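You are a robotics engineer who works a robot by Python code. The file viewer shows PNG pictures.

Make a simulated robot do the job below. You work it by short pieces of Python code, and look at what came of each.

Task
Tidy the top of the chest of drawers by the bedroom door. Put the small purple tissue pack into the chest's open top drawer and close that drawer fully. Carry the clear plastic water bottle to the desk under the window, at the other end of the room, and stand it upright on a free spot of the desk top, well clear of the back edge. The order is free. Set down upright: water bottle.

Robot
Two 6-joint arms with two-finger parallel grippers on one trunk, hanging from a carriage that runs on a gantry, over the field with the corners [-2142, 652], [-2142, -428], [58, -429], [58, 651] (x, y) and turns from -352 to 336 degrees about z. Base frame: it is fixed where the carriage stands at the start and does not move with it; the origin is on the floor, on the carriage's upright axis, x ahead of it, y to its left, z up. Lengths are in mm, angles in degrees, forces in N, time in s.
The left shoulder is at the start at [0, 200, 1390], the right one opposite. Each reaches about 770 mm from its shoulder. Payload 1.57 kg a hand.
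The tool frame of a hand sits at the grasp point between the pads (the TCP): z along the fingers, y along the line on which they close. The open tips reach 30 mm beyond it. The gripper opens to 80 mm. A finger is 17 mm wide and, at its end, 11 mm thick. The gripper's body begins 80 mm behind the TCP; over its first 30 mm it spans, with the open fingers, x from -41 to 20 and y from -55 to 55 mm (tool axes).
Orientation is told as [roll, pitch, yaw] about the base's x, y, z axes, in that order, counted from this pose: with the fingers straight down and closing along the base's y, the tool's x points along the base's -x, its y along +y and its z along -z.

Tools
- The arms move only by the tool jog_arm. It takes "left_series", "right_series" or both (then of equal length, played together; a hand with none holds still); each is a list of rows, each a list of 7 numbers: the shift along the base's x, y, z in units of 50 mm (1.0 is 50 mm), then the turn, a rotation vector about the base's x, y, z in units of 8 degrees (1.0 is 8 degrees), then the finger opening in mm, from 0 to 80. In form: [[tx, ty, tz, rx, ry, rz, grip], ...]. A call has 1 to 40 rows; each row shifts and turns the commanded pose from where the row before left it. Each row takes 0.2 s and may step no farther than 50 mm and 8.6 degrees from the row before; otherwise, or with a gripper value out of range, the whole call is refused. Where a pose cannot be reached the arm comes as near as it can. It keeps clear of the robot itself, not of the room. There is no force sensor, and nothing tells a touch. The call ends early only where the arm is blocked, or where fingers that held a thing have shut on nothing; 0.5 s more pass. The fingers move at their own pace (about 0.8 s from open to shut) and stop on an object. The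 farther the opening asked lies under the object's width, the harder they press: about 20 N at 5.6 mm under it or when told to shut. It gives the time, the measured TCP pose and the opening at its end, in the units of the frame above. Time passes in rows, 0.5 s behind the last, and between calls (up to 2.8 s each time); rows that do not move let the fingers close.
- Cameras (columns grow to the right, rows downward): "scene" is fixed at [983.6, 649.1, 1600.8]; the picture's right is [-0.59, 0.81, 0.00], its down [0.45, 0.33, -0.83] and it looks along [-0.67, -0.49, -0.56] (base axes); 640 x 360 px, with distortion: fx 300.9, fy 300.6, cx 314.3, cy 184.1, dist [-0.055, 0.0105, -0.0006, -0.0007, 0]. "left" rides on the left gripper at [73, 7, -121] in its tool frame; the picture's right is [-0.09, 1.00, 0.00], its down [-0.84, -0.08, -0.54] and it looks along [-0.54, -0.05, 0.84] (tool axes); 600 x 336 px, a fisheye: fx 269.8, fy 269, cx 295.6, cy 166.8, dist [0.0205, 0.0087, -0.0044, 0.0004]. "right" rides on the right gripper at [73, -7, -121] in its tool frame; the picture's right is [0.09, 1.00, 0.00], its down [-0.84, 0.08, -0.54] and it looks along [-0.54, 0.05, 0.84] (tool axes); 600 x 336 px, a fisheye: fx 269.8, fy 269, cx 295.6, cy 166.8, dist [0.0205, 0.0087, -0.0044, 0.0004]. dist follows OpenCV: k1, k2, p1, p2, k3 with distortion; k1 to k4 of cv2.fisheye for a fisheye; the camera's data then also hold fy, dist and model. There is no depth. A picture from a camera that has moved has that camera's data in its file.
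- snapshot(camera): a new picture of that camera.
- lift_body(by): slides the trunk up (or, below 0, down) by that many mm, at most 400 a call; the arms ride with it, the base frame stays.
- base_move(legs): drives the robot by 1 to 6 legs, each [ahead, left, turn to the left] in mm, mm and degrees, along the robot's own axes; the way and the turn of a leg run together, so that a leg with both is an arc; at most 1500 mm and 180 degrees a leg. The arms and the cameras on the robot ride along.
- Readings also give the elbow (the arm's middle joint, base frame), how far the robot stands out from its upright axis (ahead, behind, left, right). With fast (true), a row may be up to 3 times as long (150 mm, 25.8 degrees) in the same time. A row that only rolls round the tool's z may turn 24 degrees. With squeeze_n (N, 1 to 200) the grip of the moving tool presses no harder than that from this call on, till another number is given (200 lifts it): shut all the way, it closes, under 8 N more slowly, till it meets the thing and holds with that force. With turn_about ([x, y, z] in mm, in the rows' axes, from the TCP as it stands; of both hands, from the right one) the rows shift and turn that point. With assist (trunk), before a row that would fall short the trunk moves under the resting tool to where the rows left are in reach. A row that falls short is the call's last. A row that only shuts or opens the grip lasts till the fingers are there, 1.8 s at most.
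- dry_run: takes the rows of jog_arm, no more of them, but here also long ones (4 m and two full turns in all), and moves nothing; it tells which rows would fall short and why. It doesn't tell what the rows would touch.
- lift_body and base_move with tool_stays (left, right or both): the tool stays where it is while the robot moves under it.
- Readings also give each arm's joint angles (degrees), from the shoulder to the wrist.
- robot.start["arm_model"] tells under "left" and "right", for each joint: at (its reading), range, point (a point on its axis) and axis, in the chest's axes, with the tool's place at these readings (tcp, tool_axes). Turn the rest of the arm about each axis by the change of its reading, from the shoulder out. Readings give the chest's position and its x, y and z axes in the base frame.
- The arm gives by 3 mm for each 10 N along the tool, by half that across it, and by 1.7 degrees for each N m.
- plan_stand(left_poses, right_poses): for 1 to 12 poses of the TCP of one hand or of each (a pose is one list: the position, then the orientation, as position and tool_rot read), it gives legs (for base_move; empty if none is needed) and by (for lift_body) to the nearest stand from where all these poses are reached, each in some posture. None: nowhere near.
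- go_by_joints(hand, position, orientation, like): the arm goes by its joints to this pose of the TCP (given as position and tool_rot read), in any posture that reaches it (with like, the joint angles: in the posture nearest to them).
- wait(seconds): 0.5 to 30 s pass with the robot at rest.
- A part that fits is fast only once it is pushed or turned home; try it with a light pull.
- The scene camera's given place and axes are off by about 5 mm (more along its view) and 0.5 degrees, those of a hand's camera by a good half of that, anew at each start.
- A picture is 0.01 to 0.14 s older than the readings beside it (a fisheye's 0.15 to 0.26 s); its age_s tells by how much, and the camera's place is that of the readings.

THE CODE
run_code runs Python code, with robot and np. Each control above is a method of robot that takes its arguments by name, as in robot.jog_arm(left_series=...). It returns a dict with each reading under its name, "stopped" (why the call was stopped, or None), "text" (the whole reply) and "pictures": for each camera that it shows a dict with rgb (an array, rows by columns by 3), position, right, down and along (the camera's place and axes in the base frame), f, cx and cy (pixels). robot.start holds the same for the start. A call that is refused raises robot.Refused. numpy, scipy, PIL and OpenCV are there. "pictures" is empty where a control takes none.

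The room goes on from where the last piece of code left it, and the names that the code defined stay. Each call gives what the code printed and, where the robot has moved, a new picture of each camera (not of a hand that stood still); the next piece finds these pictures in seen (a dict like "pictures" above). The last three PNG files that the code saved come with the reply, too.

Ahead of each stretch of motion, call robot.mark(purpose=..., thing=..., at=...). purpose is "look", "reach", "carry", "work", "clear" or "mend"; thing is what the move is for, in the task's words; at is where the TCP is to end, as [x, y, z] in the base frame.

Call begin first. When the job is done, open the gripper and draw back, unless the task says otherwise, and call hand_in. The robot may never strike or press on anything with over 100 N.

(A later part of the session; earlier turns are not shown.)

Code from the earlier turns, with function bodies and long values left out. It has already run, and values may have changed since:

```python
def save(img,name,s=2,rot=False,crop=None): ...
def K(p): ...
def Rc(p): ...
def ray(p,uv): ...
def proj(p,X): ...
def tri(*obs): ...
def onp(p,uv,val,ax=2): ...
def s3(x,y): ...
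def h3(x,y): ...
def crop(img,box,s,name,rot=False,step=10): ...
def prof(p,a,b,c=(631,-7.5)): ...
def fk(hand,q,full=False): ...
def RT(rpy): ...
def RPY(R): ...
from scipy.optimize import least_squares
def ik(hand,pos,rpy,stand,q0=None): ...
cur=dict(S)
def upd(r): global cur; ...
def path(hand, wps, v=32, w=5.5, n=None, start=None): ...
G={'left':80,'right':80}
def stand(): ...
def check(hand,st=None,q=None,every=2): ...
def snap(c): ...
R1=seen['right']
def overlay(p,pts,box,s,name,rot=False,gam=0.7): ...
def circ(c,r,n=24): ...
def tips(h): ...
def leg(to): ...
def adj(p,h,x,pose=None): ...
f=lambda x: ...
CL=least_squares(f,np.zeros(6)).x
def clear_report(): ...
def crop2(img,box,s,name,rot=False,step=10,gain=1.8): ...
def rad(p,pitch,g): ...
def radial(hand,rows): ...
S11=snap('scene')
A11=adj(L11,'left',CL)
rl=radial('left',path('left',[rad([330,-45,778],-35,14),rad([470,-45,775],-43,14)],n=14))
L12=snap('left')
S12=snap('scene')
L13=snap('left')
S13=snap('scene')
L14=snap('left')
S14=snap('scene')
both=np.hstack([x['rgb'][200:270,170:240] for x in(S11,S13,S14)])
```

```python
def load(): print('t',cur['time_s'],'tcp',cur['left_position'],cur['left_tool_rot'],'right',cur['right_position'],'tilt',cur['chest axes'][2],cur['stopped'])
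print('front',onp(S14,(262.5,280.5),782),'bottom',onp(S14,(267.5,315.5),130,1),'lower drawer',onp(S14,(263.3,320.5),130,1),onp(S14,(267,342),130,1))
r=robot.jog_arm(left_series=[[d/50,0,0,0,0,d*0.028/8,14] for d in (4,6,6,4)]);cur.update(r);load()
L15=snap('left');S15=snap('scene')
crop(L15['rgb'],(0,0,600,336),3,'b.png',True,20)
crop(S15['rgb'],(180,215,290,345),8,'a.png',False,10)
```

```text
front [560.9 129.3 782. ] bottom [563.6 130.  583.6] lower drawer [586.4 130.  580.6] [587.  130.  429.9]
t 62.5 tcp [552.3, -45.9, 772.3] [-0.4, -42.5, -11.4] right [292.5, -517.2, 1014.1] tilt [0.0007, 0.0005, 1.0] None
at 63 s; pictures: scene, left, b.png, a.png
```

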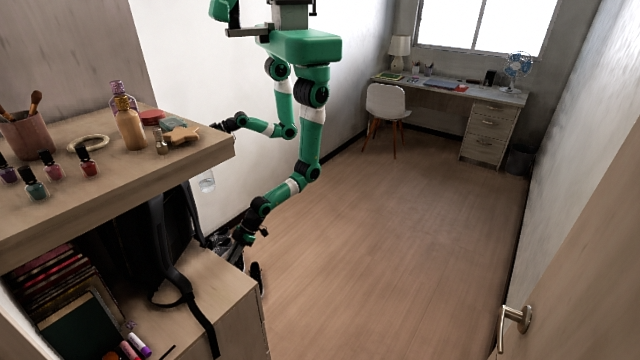

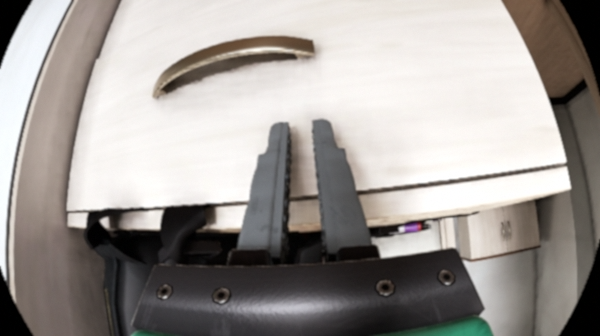

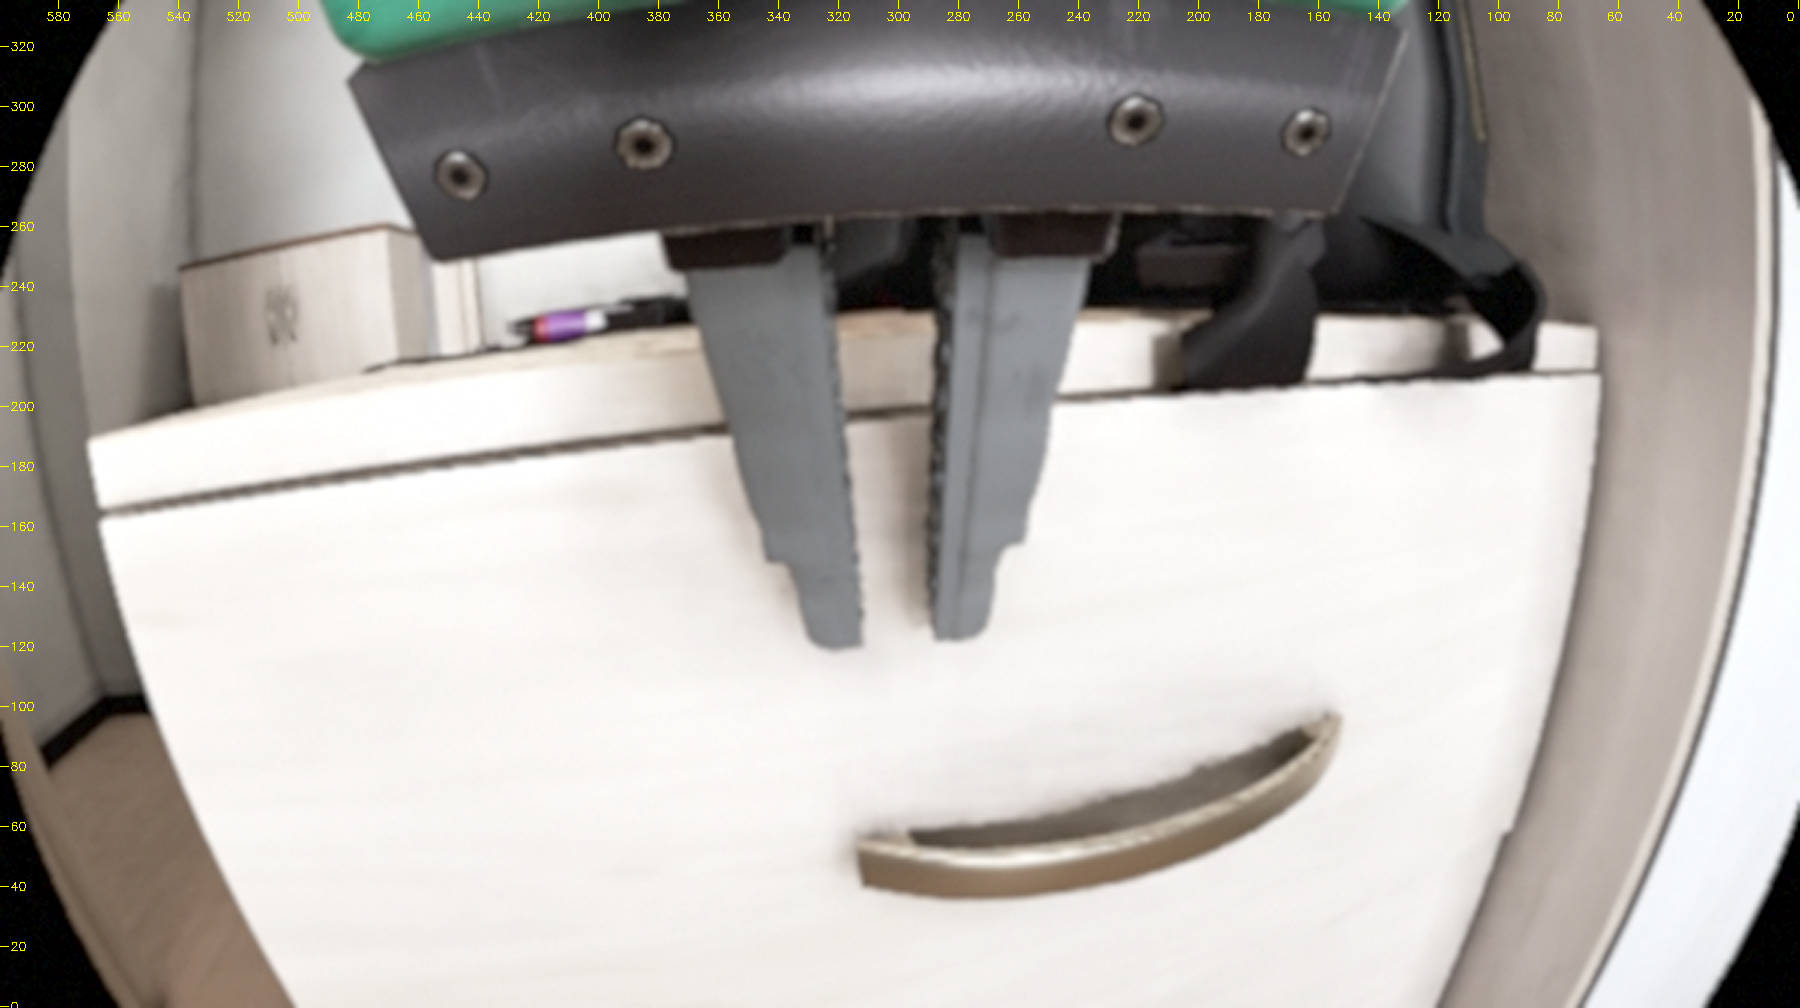

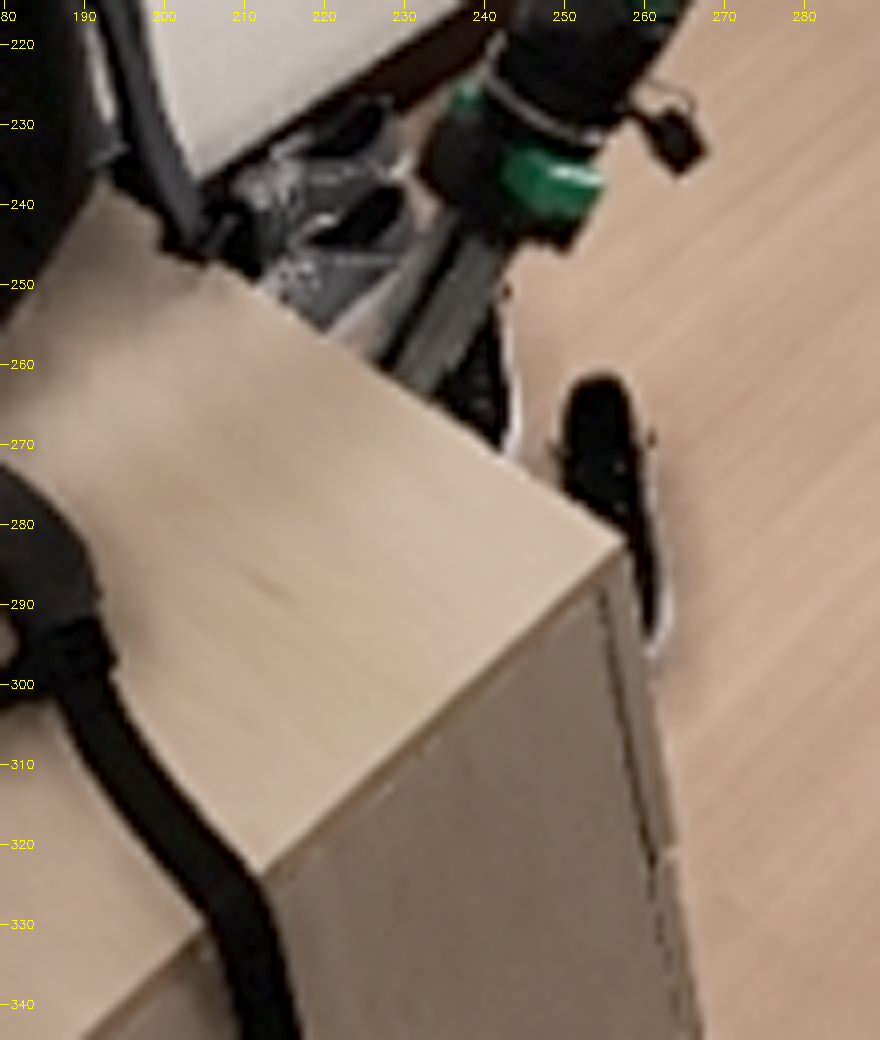

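```python
r=robot.jog_arm(left_series=[[d/50,0,0,0,0,0,14] for d in (3,3,2)]);cur.update(r);load()
L16=snap('left');S16=snap('scene')
crop(L16['rgb'],(0,0,600,336),3,'b.png',True,20)
both=np.hstack([x['rgb'][275:345,240:280] for x in(S15,S16)])
save((255*np.clip(both/255.*1.3,0,1)**.8).astype(np.uint8),'c.png',16)
```

```text
t 64.2 tcp [558.4, -45.0, 773.1] [-0.5, -42.2, -11.2] right [293.3, -515.9, 1014.4] tilt [0.0017, 0.0004, 1.0] None
at 65 s; pictures: scene, left, b.png, c.png
```

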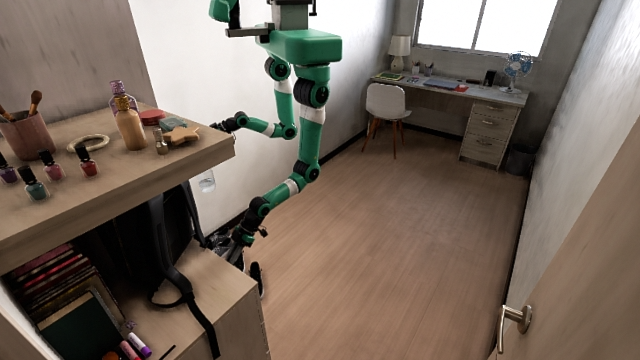

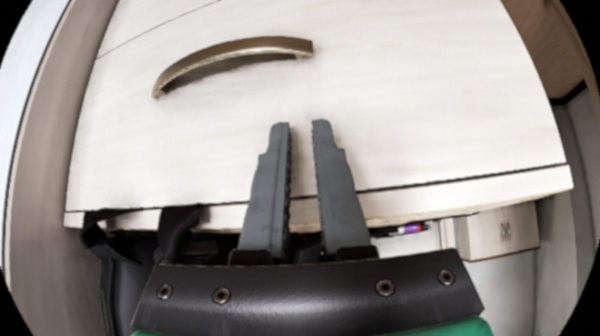

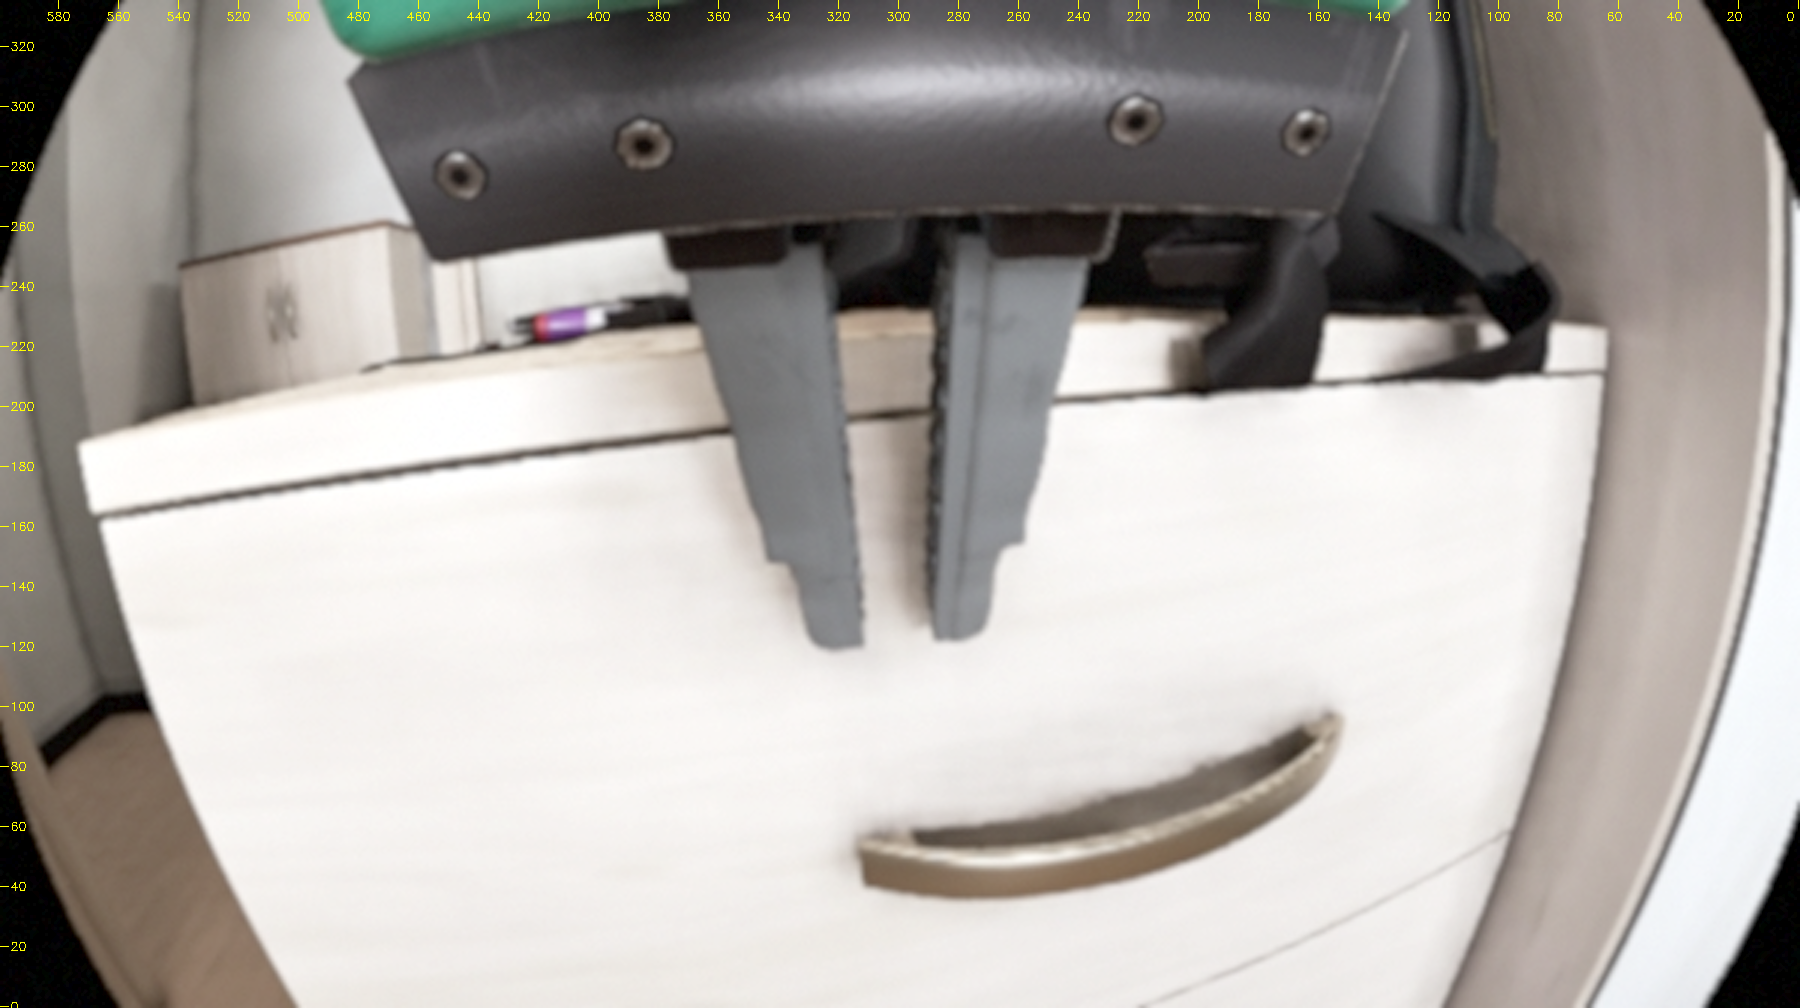

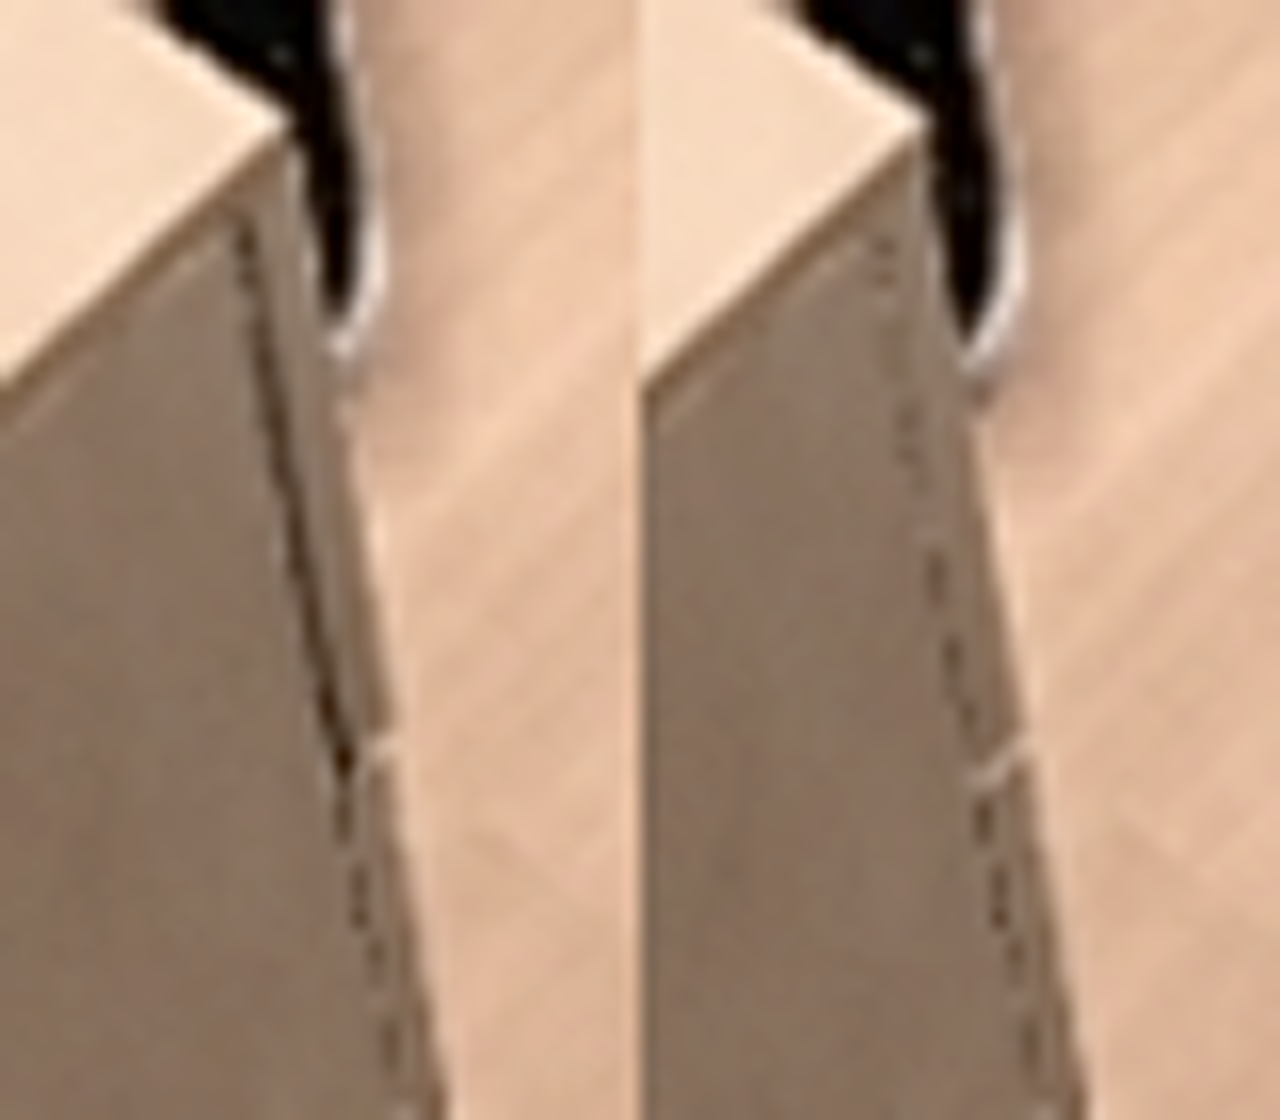

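```python
robot.mark(purpose='clear',thing='top drawer',at=[439,-136,830])
rl=radial('left',path('left',[rad([510,-58,785],-45,30),rad([439,-136,830],-50,80)],n=7))
check('left',every=2)
r=upd(robot.jog_arm(left_series=rl));G['left']=80
S17=snap('scene')
both=np.hstack([x['rgb'][275:345,240:280] for x in(S16,S17)])
save((255*np.clip(both/255.*1.3,0,1)**.8).astype(np.uint8),'c.png',12)
crop(S17['rgb'],(350,30,550,190),7,'b.png')
print('chair',[onp(S17,uv,-1860,0) for uv in[(403,90),(369,86),(405,112)]],onp(S17,(411,111),450))
```

```text
0 [558. -45. 773.] [ 20.2  -0.6   0.   83.8   1.1 -41.   -1.1] 0.0
2 [525. -52. 780.] [ 17.7  -7.5   0.   91.7  -0.2 -40.1   0.3] 0.0
4 [475. -82. 801.] [ 10.9 -16.9   0.  102.8  -0.2 -38.7   0.3] 0.0
6 [ 444. -125.  825.] [  1.9 -20.6   0.  109.5  -0.2 -39.4   0.2] 0.0
7 [ 439. -136.  830.] [ -0.1 -20.7   0.  110.6  -0.1 -39.8   0.2] 0.0
time_s: 66.5
left_position: [444.0, -134.7, 831.4]
left_tool_rot: [0.6, -50.5, -31.1]
left_opening: 79.8
left_joint angles: [0.7, -20.5, 0.0, 110.1, 0.3, -39.1, -0.8]
left_elbow: [93.8, 74.8, 1006.2]
right_position: [293.1, -516.2, 1014.2]
right_tool_rot: [-1.6, -70.0, -29.9]
right_opening: 30.2
right_joint angles: [0.1, -11.9, 0.0, 132.4, -0.4, -50.5, -0.2]
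right_elbow: [-75.4, -293.0, 1002.0]
left joints allow a turn about the tool's z of: [170.0, -170.0]
trunk travel left (down, up): [-464.0, 172.0]
robot x, y, heading: [52.5, -135.7, -31.1]
stands out: [432.0, 125.0, 263.0, 263.0]
chest position: [53.1, -136.1, 1304.9]
chest axes: [[0.8573, -0.5148, -0.0001], [0.5148, 0.8573, 0.0], [0.0001, -0.0001, 1.0]]
chair [array([-1860. ,  -358.5,   759.6]), array([-1860. ,  -722.3,   735.8]), array([-1860. ,  -303.2,   550.4])] [-2202.1  -352.8   450. ]
at 67 s; pictures: scene, left, c.png, b.png
```

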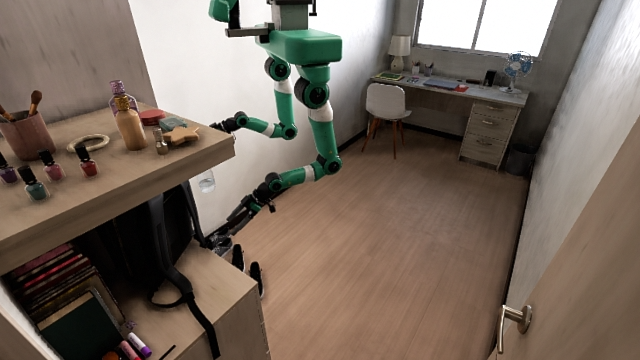

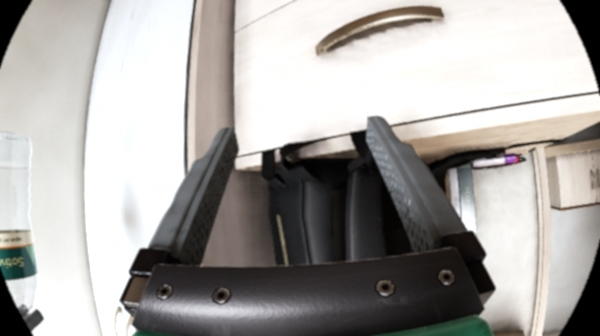

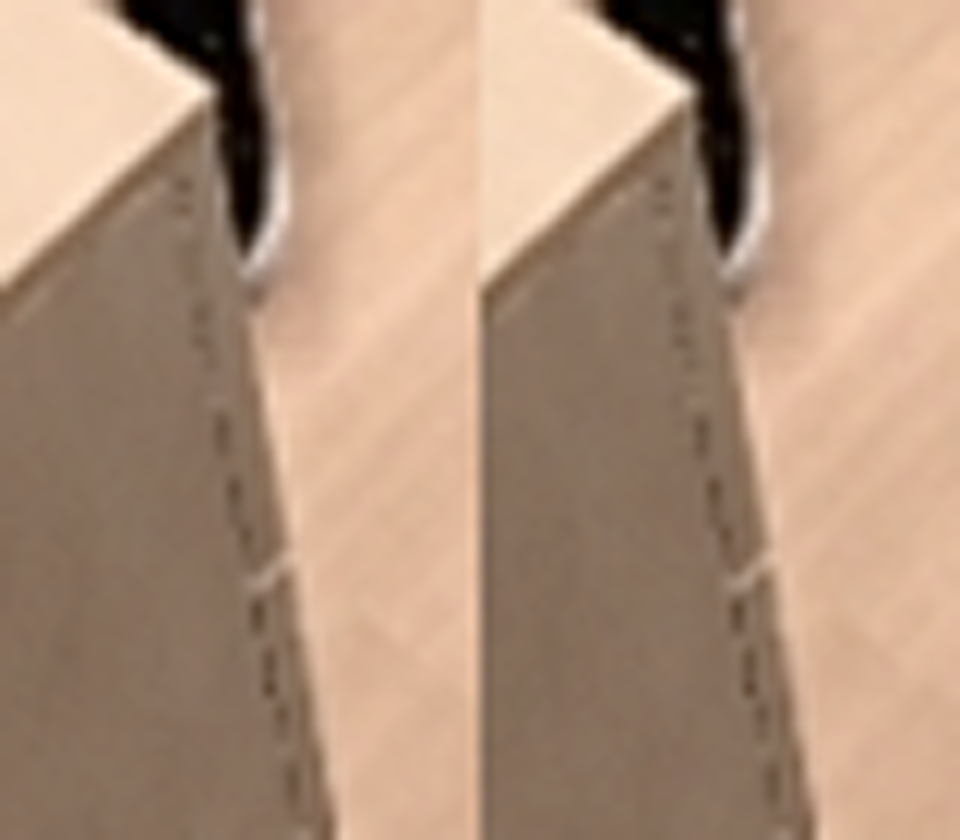

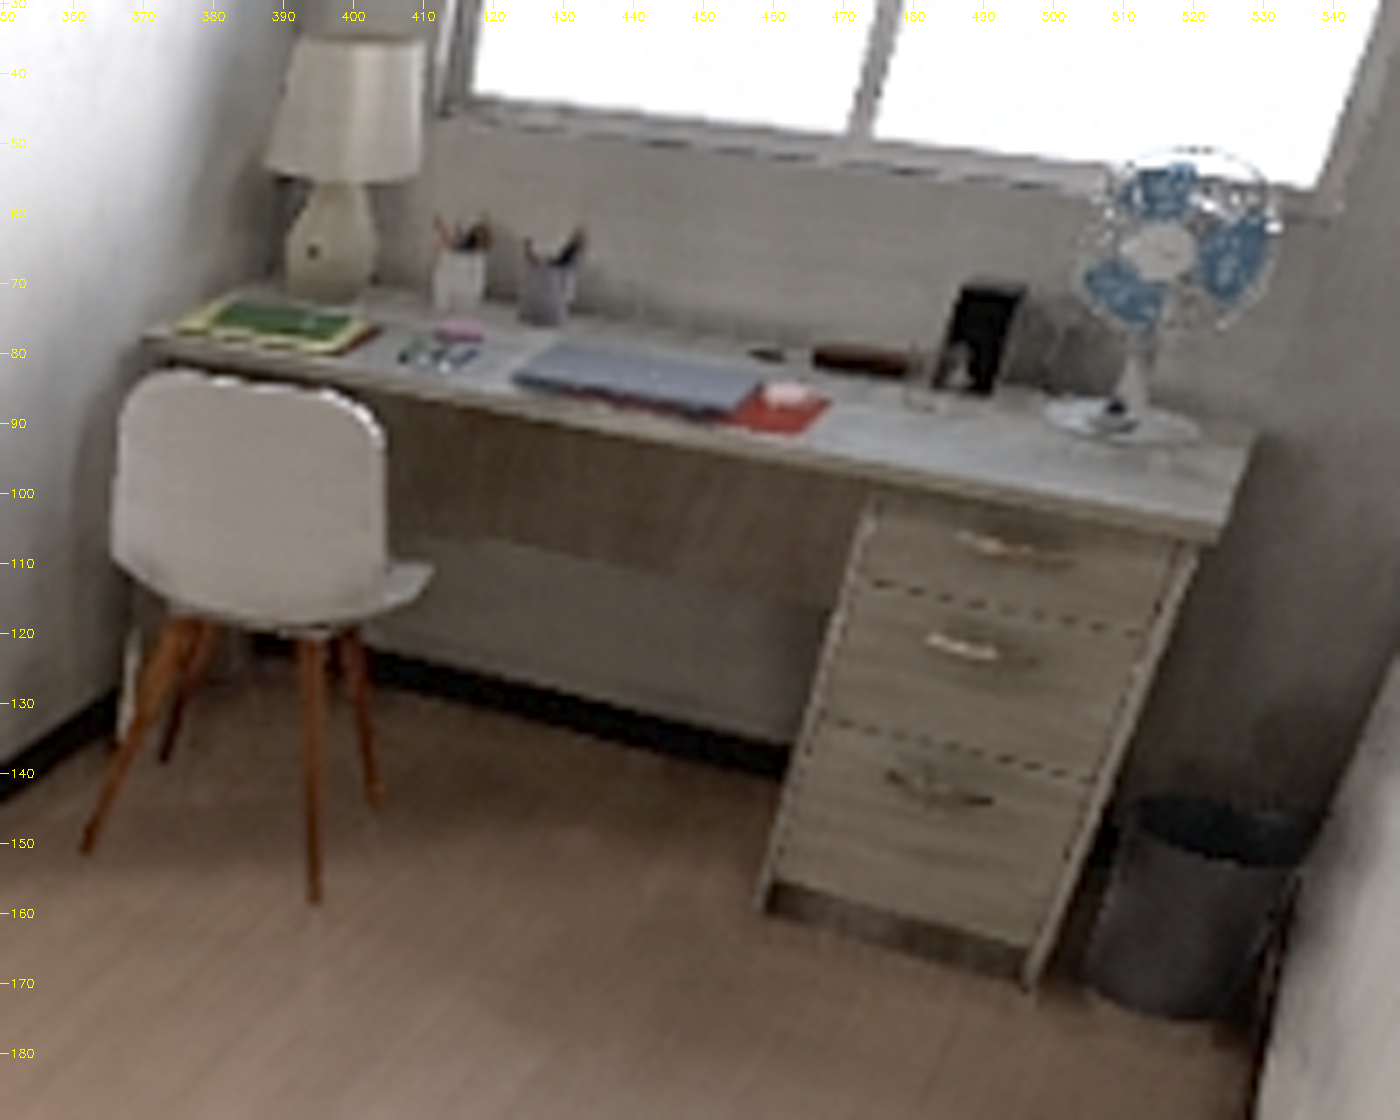

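```python
robot.mark(purpose='carry',thing='water bottle',at=[-2390,340,1000])
r=robot.lift_body(by=65);cur.update(r);load()
l1=leg([-370,-20,-180]);l2=leg([-1830,135,-180,-370,-20,-180]);print(l1,l2)
r=upd(robot.base_move(legs=[l1,l2]))
L18=snap('left');R18=snap('right');S18=snap('scene');A18=adj(L18,'left',CL)
crop(L18['rgb'],(0,0,600,336),3,'a.png',True,20);crop(R18['rgb'],(0,0,600,336),3,'b.png',True,20)
```

```text
t 67.9 tcp [443.3, -134.6, 896.0] [0.4, -50.5, -31.1] right [292.5, -515.9, 1079.0] tilt [0.0, -0.0001, 1.0] None
[2.4, -590.8, -148.9] [1460.0, -155.0, 0.0]
time_s: 133.6
left_position: [-2183.4, -69.6, 895.3]
left_tool_rot: [0.2, -50.5, -179.9]
left_opening: 79.8
left_joint angles: [0.8, -20.5, 0.0, 110.1, 0.5, -39.1, -0.9]
left_elbow: [-1772.7, -66.0, 1074.6]
right_position: [-2251.0, 335.5, 1080.0]
right_tool_rot: [-1.3, -70.0, -178.9]
right_opening: 30.2
right_joint angles: [0.1, -12.0, 0.0, 132.3, -0.4, -50.4, -0.1]
right_elbow: [-1823.0, 331.3, 1066.6]
trunk travel left (down, up): [-529.0, 107.0]
robot x, y, heading: [-1847.8, 136.3, -179.7]
stands out: [432.0, 124.0, 264.0, 263.0]
chest position: [-1849.7, 133.4, 1369.3]
chest axes: [[-1.0, -0.0017, 0.0001], [0.0017, -1.0, 0.0001], [0.0001, 0.0001, 1.0]]
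cut short: leg 1
at 134 s; pictures: scene, right, left, a.png, b.png
```

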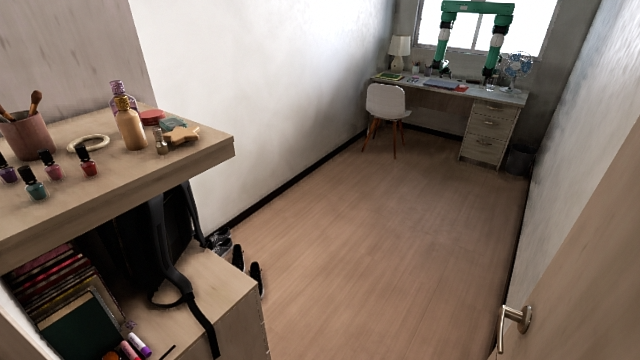

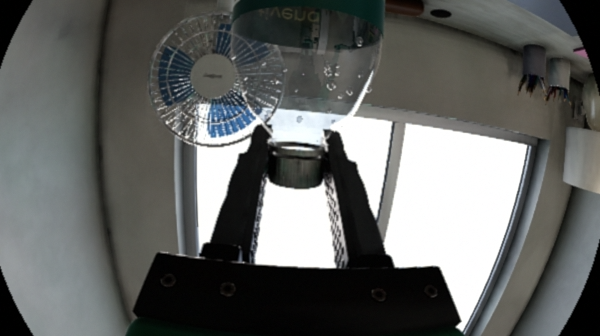

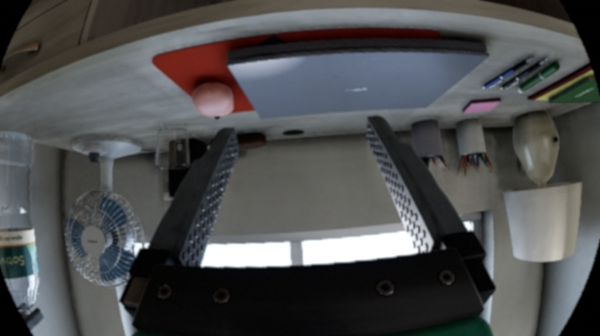

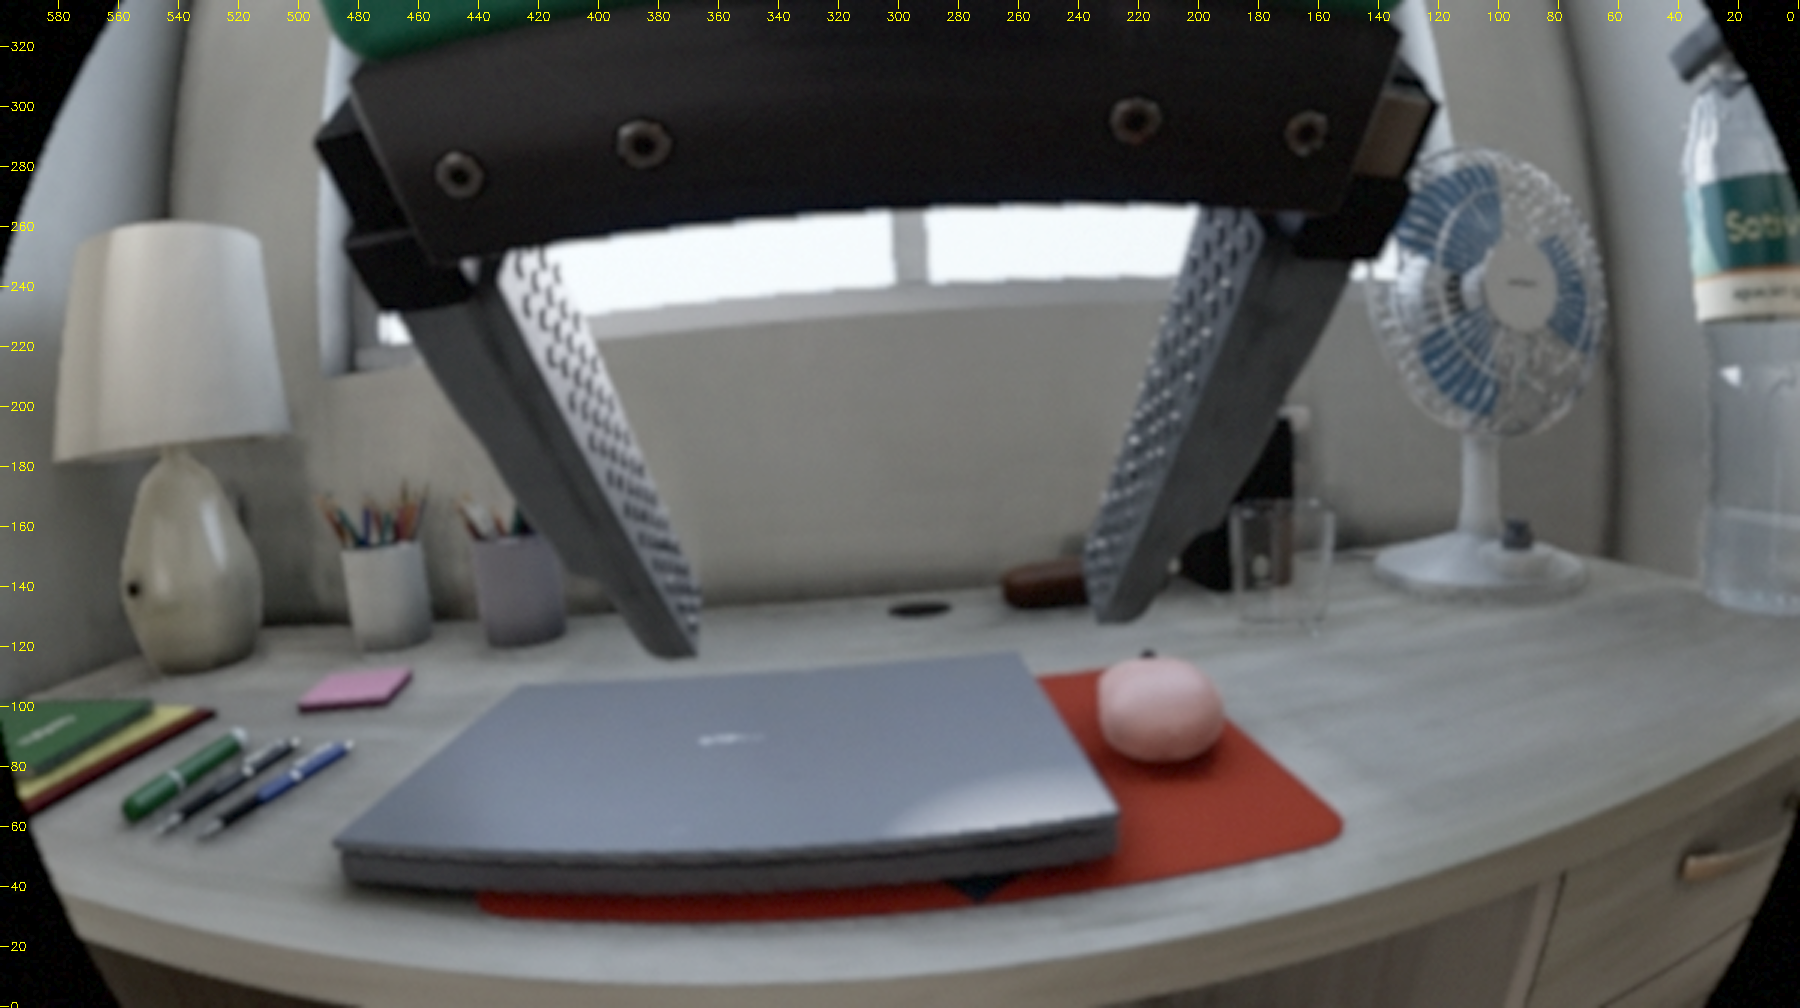

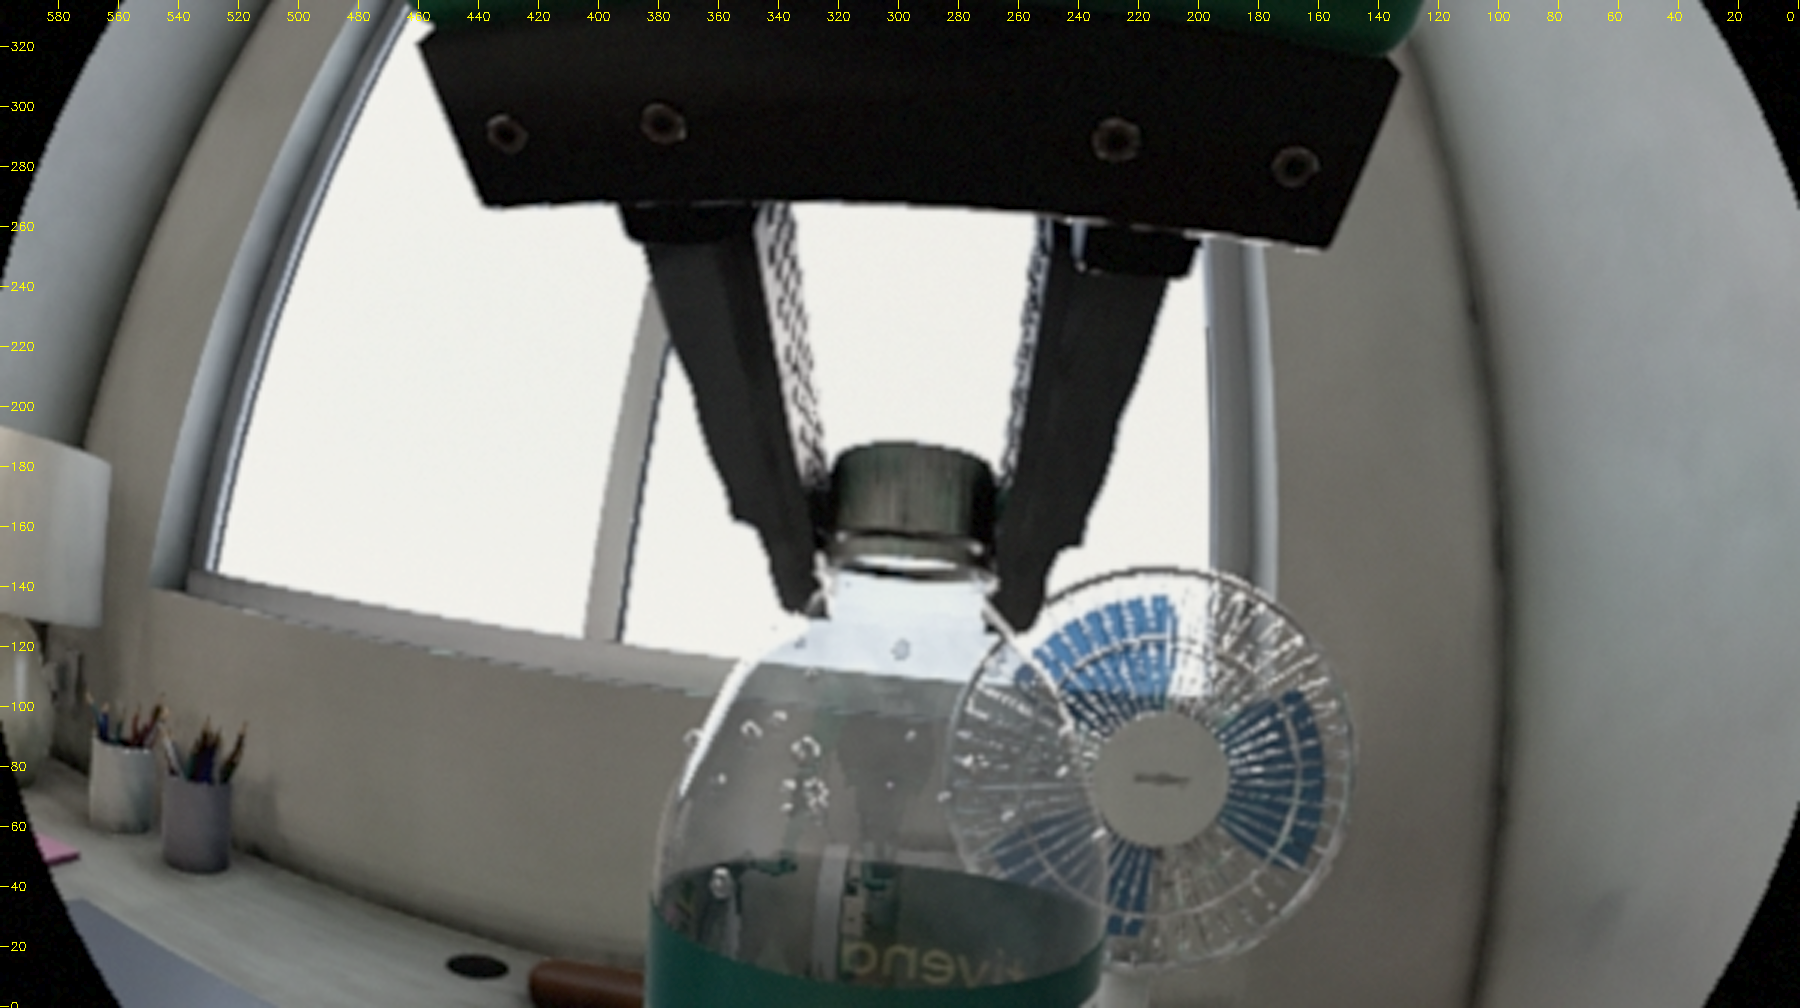

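```python
pz={'right_tool_rot':[0.3,-69.9,16.7]};R=RT(pz['right_tool_rot']);T=np.array([577.8,-23.9,1086.8])
mod=[T+R@v for v in ([8.5,31.4,30],[-8.5,31.4,30],[8.5,-31.4,30],[-8.5,-31.4,30])]
o6=lambda x,y:(200+(1199-x)/6-.42,60+(839-y)/6-.42)
obs=np.array([o6(304,409),o6(331,272),o6(928,461),o6(927,318)])
f=lambda x:np.r_[(proj(adj(R1,'right',x,pz),mod)-obs).ravel()/1.2,x[:3]/3,x[3:]/.3]
CR=least_squares(f,np.zeros(6)).x;print(CR.round(2))
B18=adj(R18,'right',CR)
for n,a,b in[('grommet',(293,132),(440,13)),('laptop corner',(426,106.5),(572,36)),('sticky near right',(472.5,102),(573,51)),('fan logo',(92.5,241),(212,75))]:
    print(n,tri((A18,a),(B18,b)),tri((L18,a),(R18,b)))
print('pad corner',tri((A18,(152,58)),(S17,(464,91.5))),'grommet',tri((A18,(293,132)),(S17,(459,80.3)),(B18,(440,13))))
for z in (722,730):
  print(z,[onp(A18,uv,z) for uv in[(400,7),(200,28),(100,52),(10,87),(152,58),(172,124),(105,135),(300,138)]])
crop(L18['rgb'],(0,80,330,200),5,'a.png',True,10);crop(R18['rgb'],(400,0,600,110),8,'b.png',True,10)
```

```text
[ 1.12 -0.39  1.77  0.01  0.04  0.02]
grommet (array([-2762.2,   -38.9,   736.2]), [1.9, 1.9]) (array([-2768.3,   -43.7,   734.9]), [1.7, 1.7])
laptop corner (array([-2529.1,  -314.3,   760.6]), [1.6, 1.6]) (array([-2534.5,  -325.3,   758.3]), [1.0, 1.0])
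sticky near right (array([-2666.6,  -534.2,   710.7]), [7.1, 7.1]) (array([-2676.1,  -551.8,   706.7]), [6.4, 6.4])
fan logo (array([-2580.5,   478.9,  1001.8]), [2.4, 2.4]) (array([-2579.2,   478.3,  1003.9]), [2.4, 2.4])
pad corner (array([-2317.1,   113.5,   726.7]), [1.4, 1.4]) grommet (array([-2767.2,   -41.4,   729. ]), [5.3, 10.3, 6.4])
722 [array([-2279.7,  -186.7,   722. ]), array([-2287.4,    34.5,   722. ]), array([-2280.1,   174.4,   722. ]), array([-2270. ,   389.2,   722. ]), array([-2326.,   120.,   722.]), array([-2611.4,   240.8,   722. ]), array([-2610. ,   456.6,   722. ]), array([-2897.9,   -53. ,   722. ])]
730 [array([-2270.2,  -181.9,   730. ]), array([-2277.5,    30.1,   730. ]), array([-2270.5,   164.2,   730. ]), array([-2260.9,   370. ,   730. ]), array([-2314.5,   112.1,   730. ]), array([-2588. ,   227.8,   730. ]), array([-2586.7,   434.6,   730. ]), array([-2862.7,   -53.8,   730. ])]
at 134 s; pictures: a.png, b.png
```

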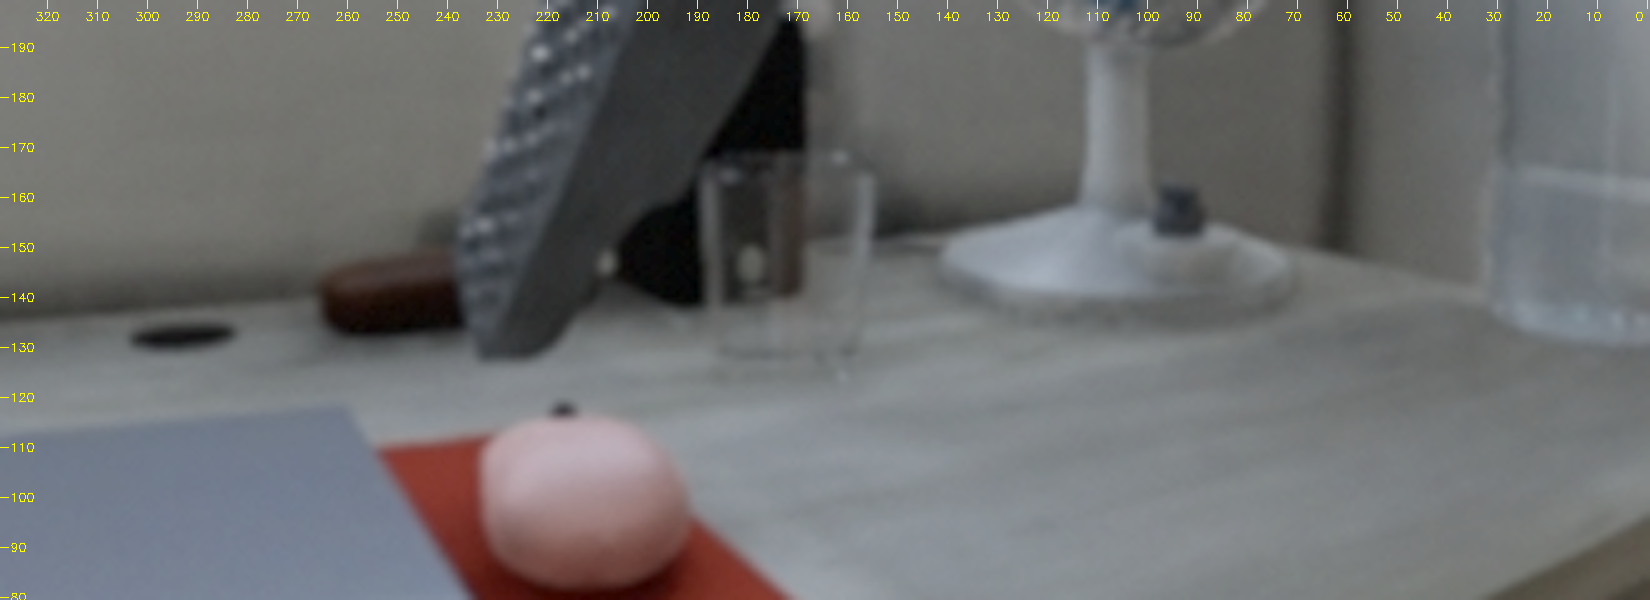

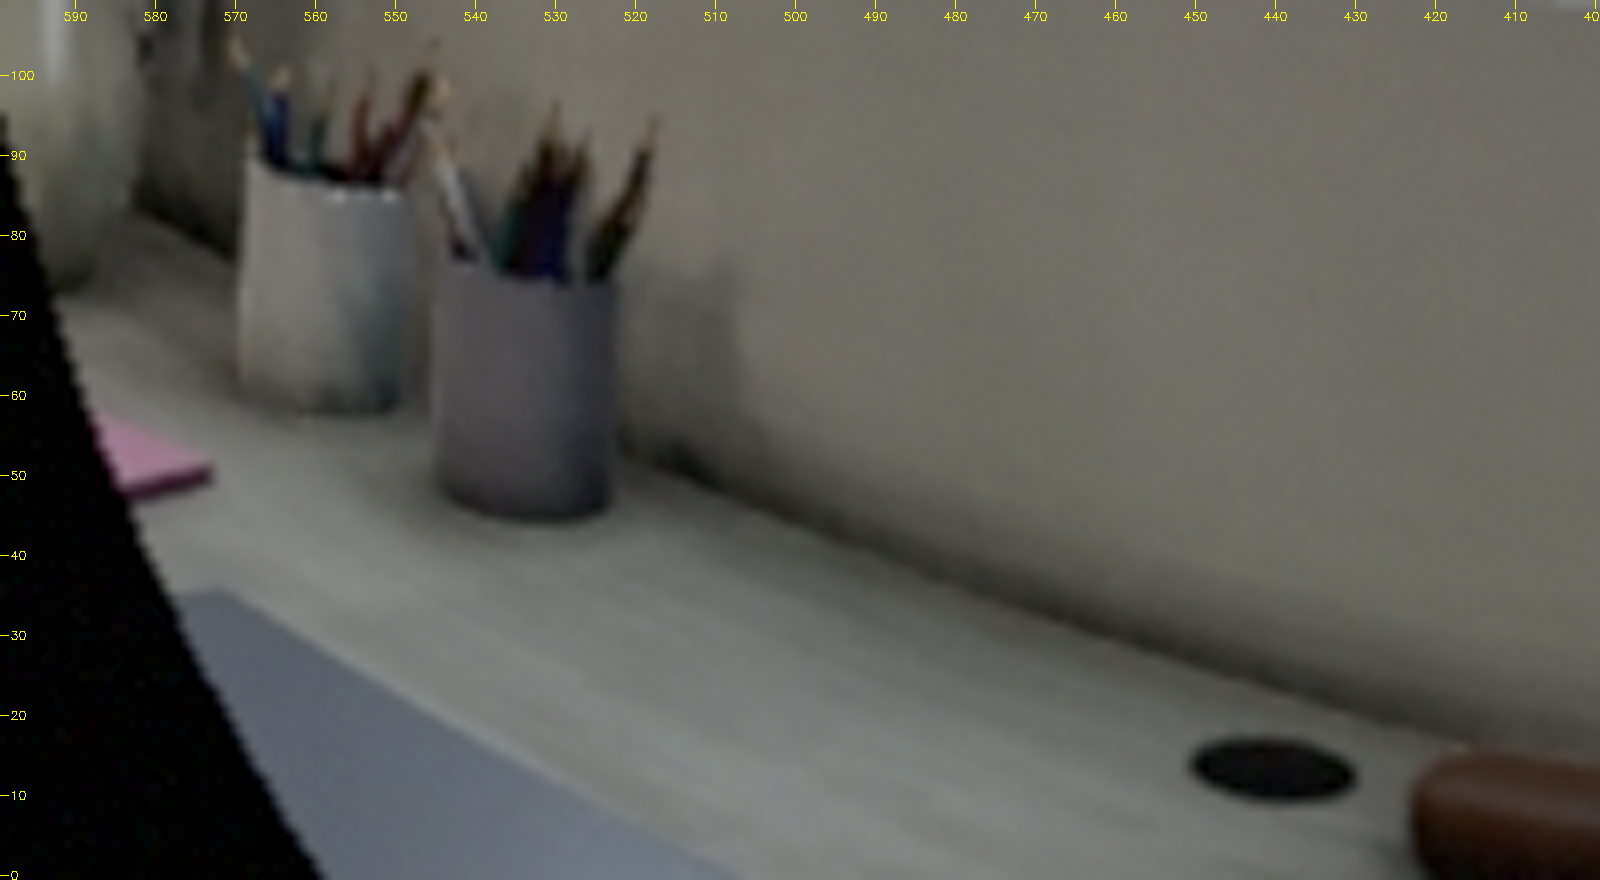

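```python
rr=path('right',[([-2370,328,1055],[0.4,-70.2,-179.2],0),([-2400,326,1010],[0.4,-70.2,-179.2],0)],n=9)
check('right',every=3)
robot.mark(purpose='carry',thing='water bottle',at=[-2400,326,1000])
r=upd(robot.jog_arm(right_series=rr))
L19=snap('left');R19=snap('right');A19=adj(L19,'left',CL)
T=np.array(cur['right_position']);c=T+[-4.5,0,0]
overlay(A19,circ([c[0],c[1],T[2]-267],33)+circ([c[0],c[1],733],70)+circ([c[0],c[1],T[2]-73],40),(0,70,170,300),5,'a.png',True)
```

```text
0 [-2251.   336.  1080.] [ -0.1 -11.7   0.  132.3  -0.9 -50.6   0.3] 0.0
3 [-2309.   332.  1075.] [ -0.3  -1.2   0.  120.5  -0.4 -49.2   0.1] 0.0
6 [-2373.   328.  1053.] [ -0.3   9.1   0.  102.2   0.8 -41.1  -0.7] 0.0
9 [-2400.   326.  1010.] [ -0.6  13.3   0.   85.8   0.6 -28.9  -0.5] 0.0
time_s: 135.9
left_position: [-2182.9, -69.5, 895.1]
left_tool_rot: [0.2, -50.5, -179.9]
left_opening: 79.8
left_joint angles: [0.7, -20.5, 0.0, 110.1, 0.5, -39.1, -0.9]
left_elbow: [-1772.7, -66.0, 1074.6]
right_position: [-2399.9, 323.7, 1009.8]
right_tool_rot: [0.7, -70.1, -179.7]
right_opening: 30.2
right_joint angles: [-0.8, 13.1, 0.0, 85.8, 0.1, -28.8, 0.1]
right_elbow: [-1951.2, 332.0, 1081.5]
right joints allow a turn about the tool's z of: [170.0, -170.0]
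trunk travel left (down, up): [-529.0, 107.0]
robot x, y, heading: [-1847.7, 136.3, -179.7]
stands out: [582.0, 125.0, 264.0, 264.0]
chest position: [-1849.4, 133.5, 1369.3]
chest axes: [[-1.0, -0.0017, -0.0001], [0.0017, -1.0, 0.0], [-0.0001, 0.0, 1.0]]
at 136 s; pictures: scene, right, a.png
```

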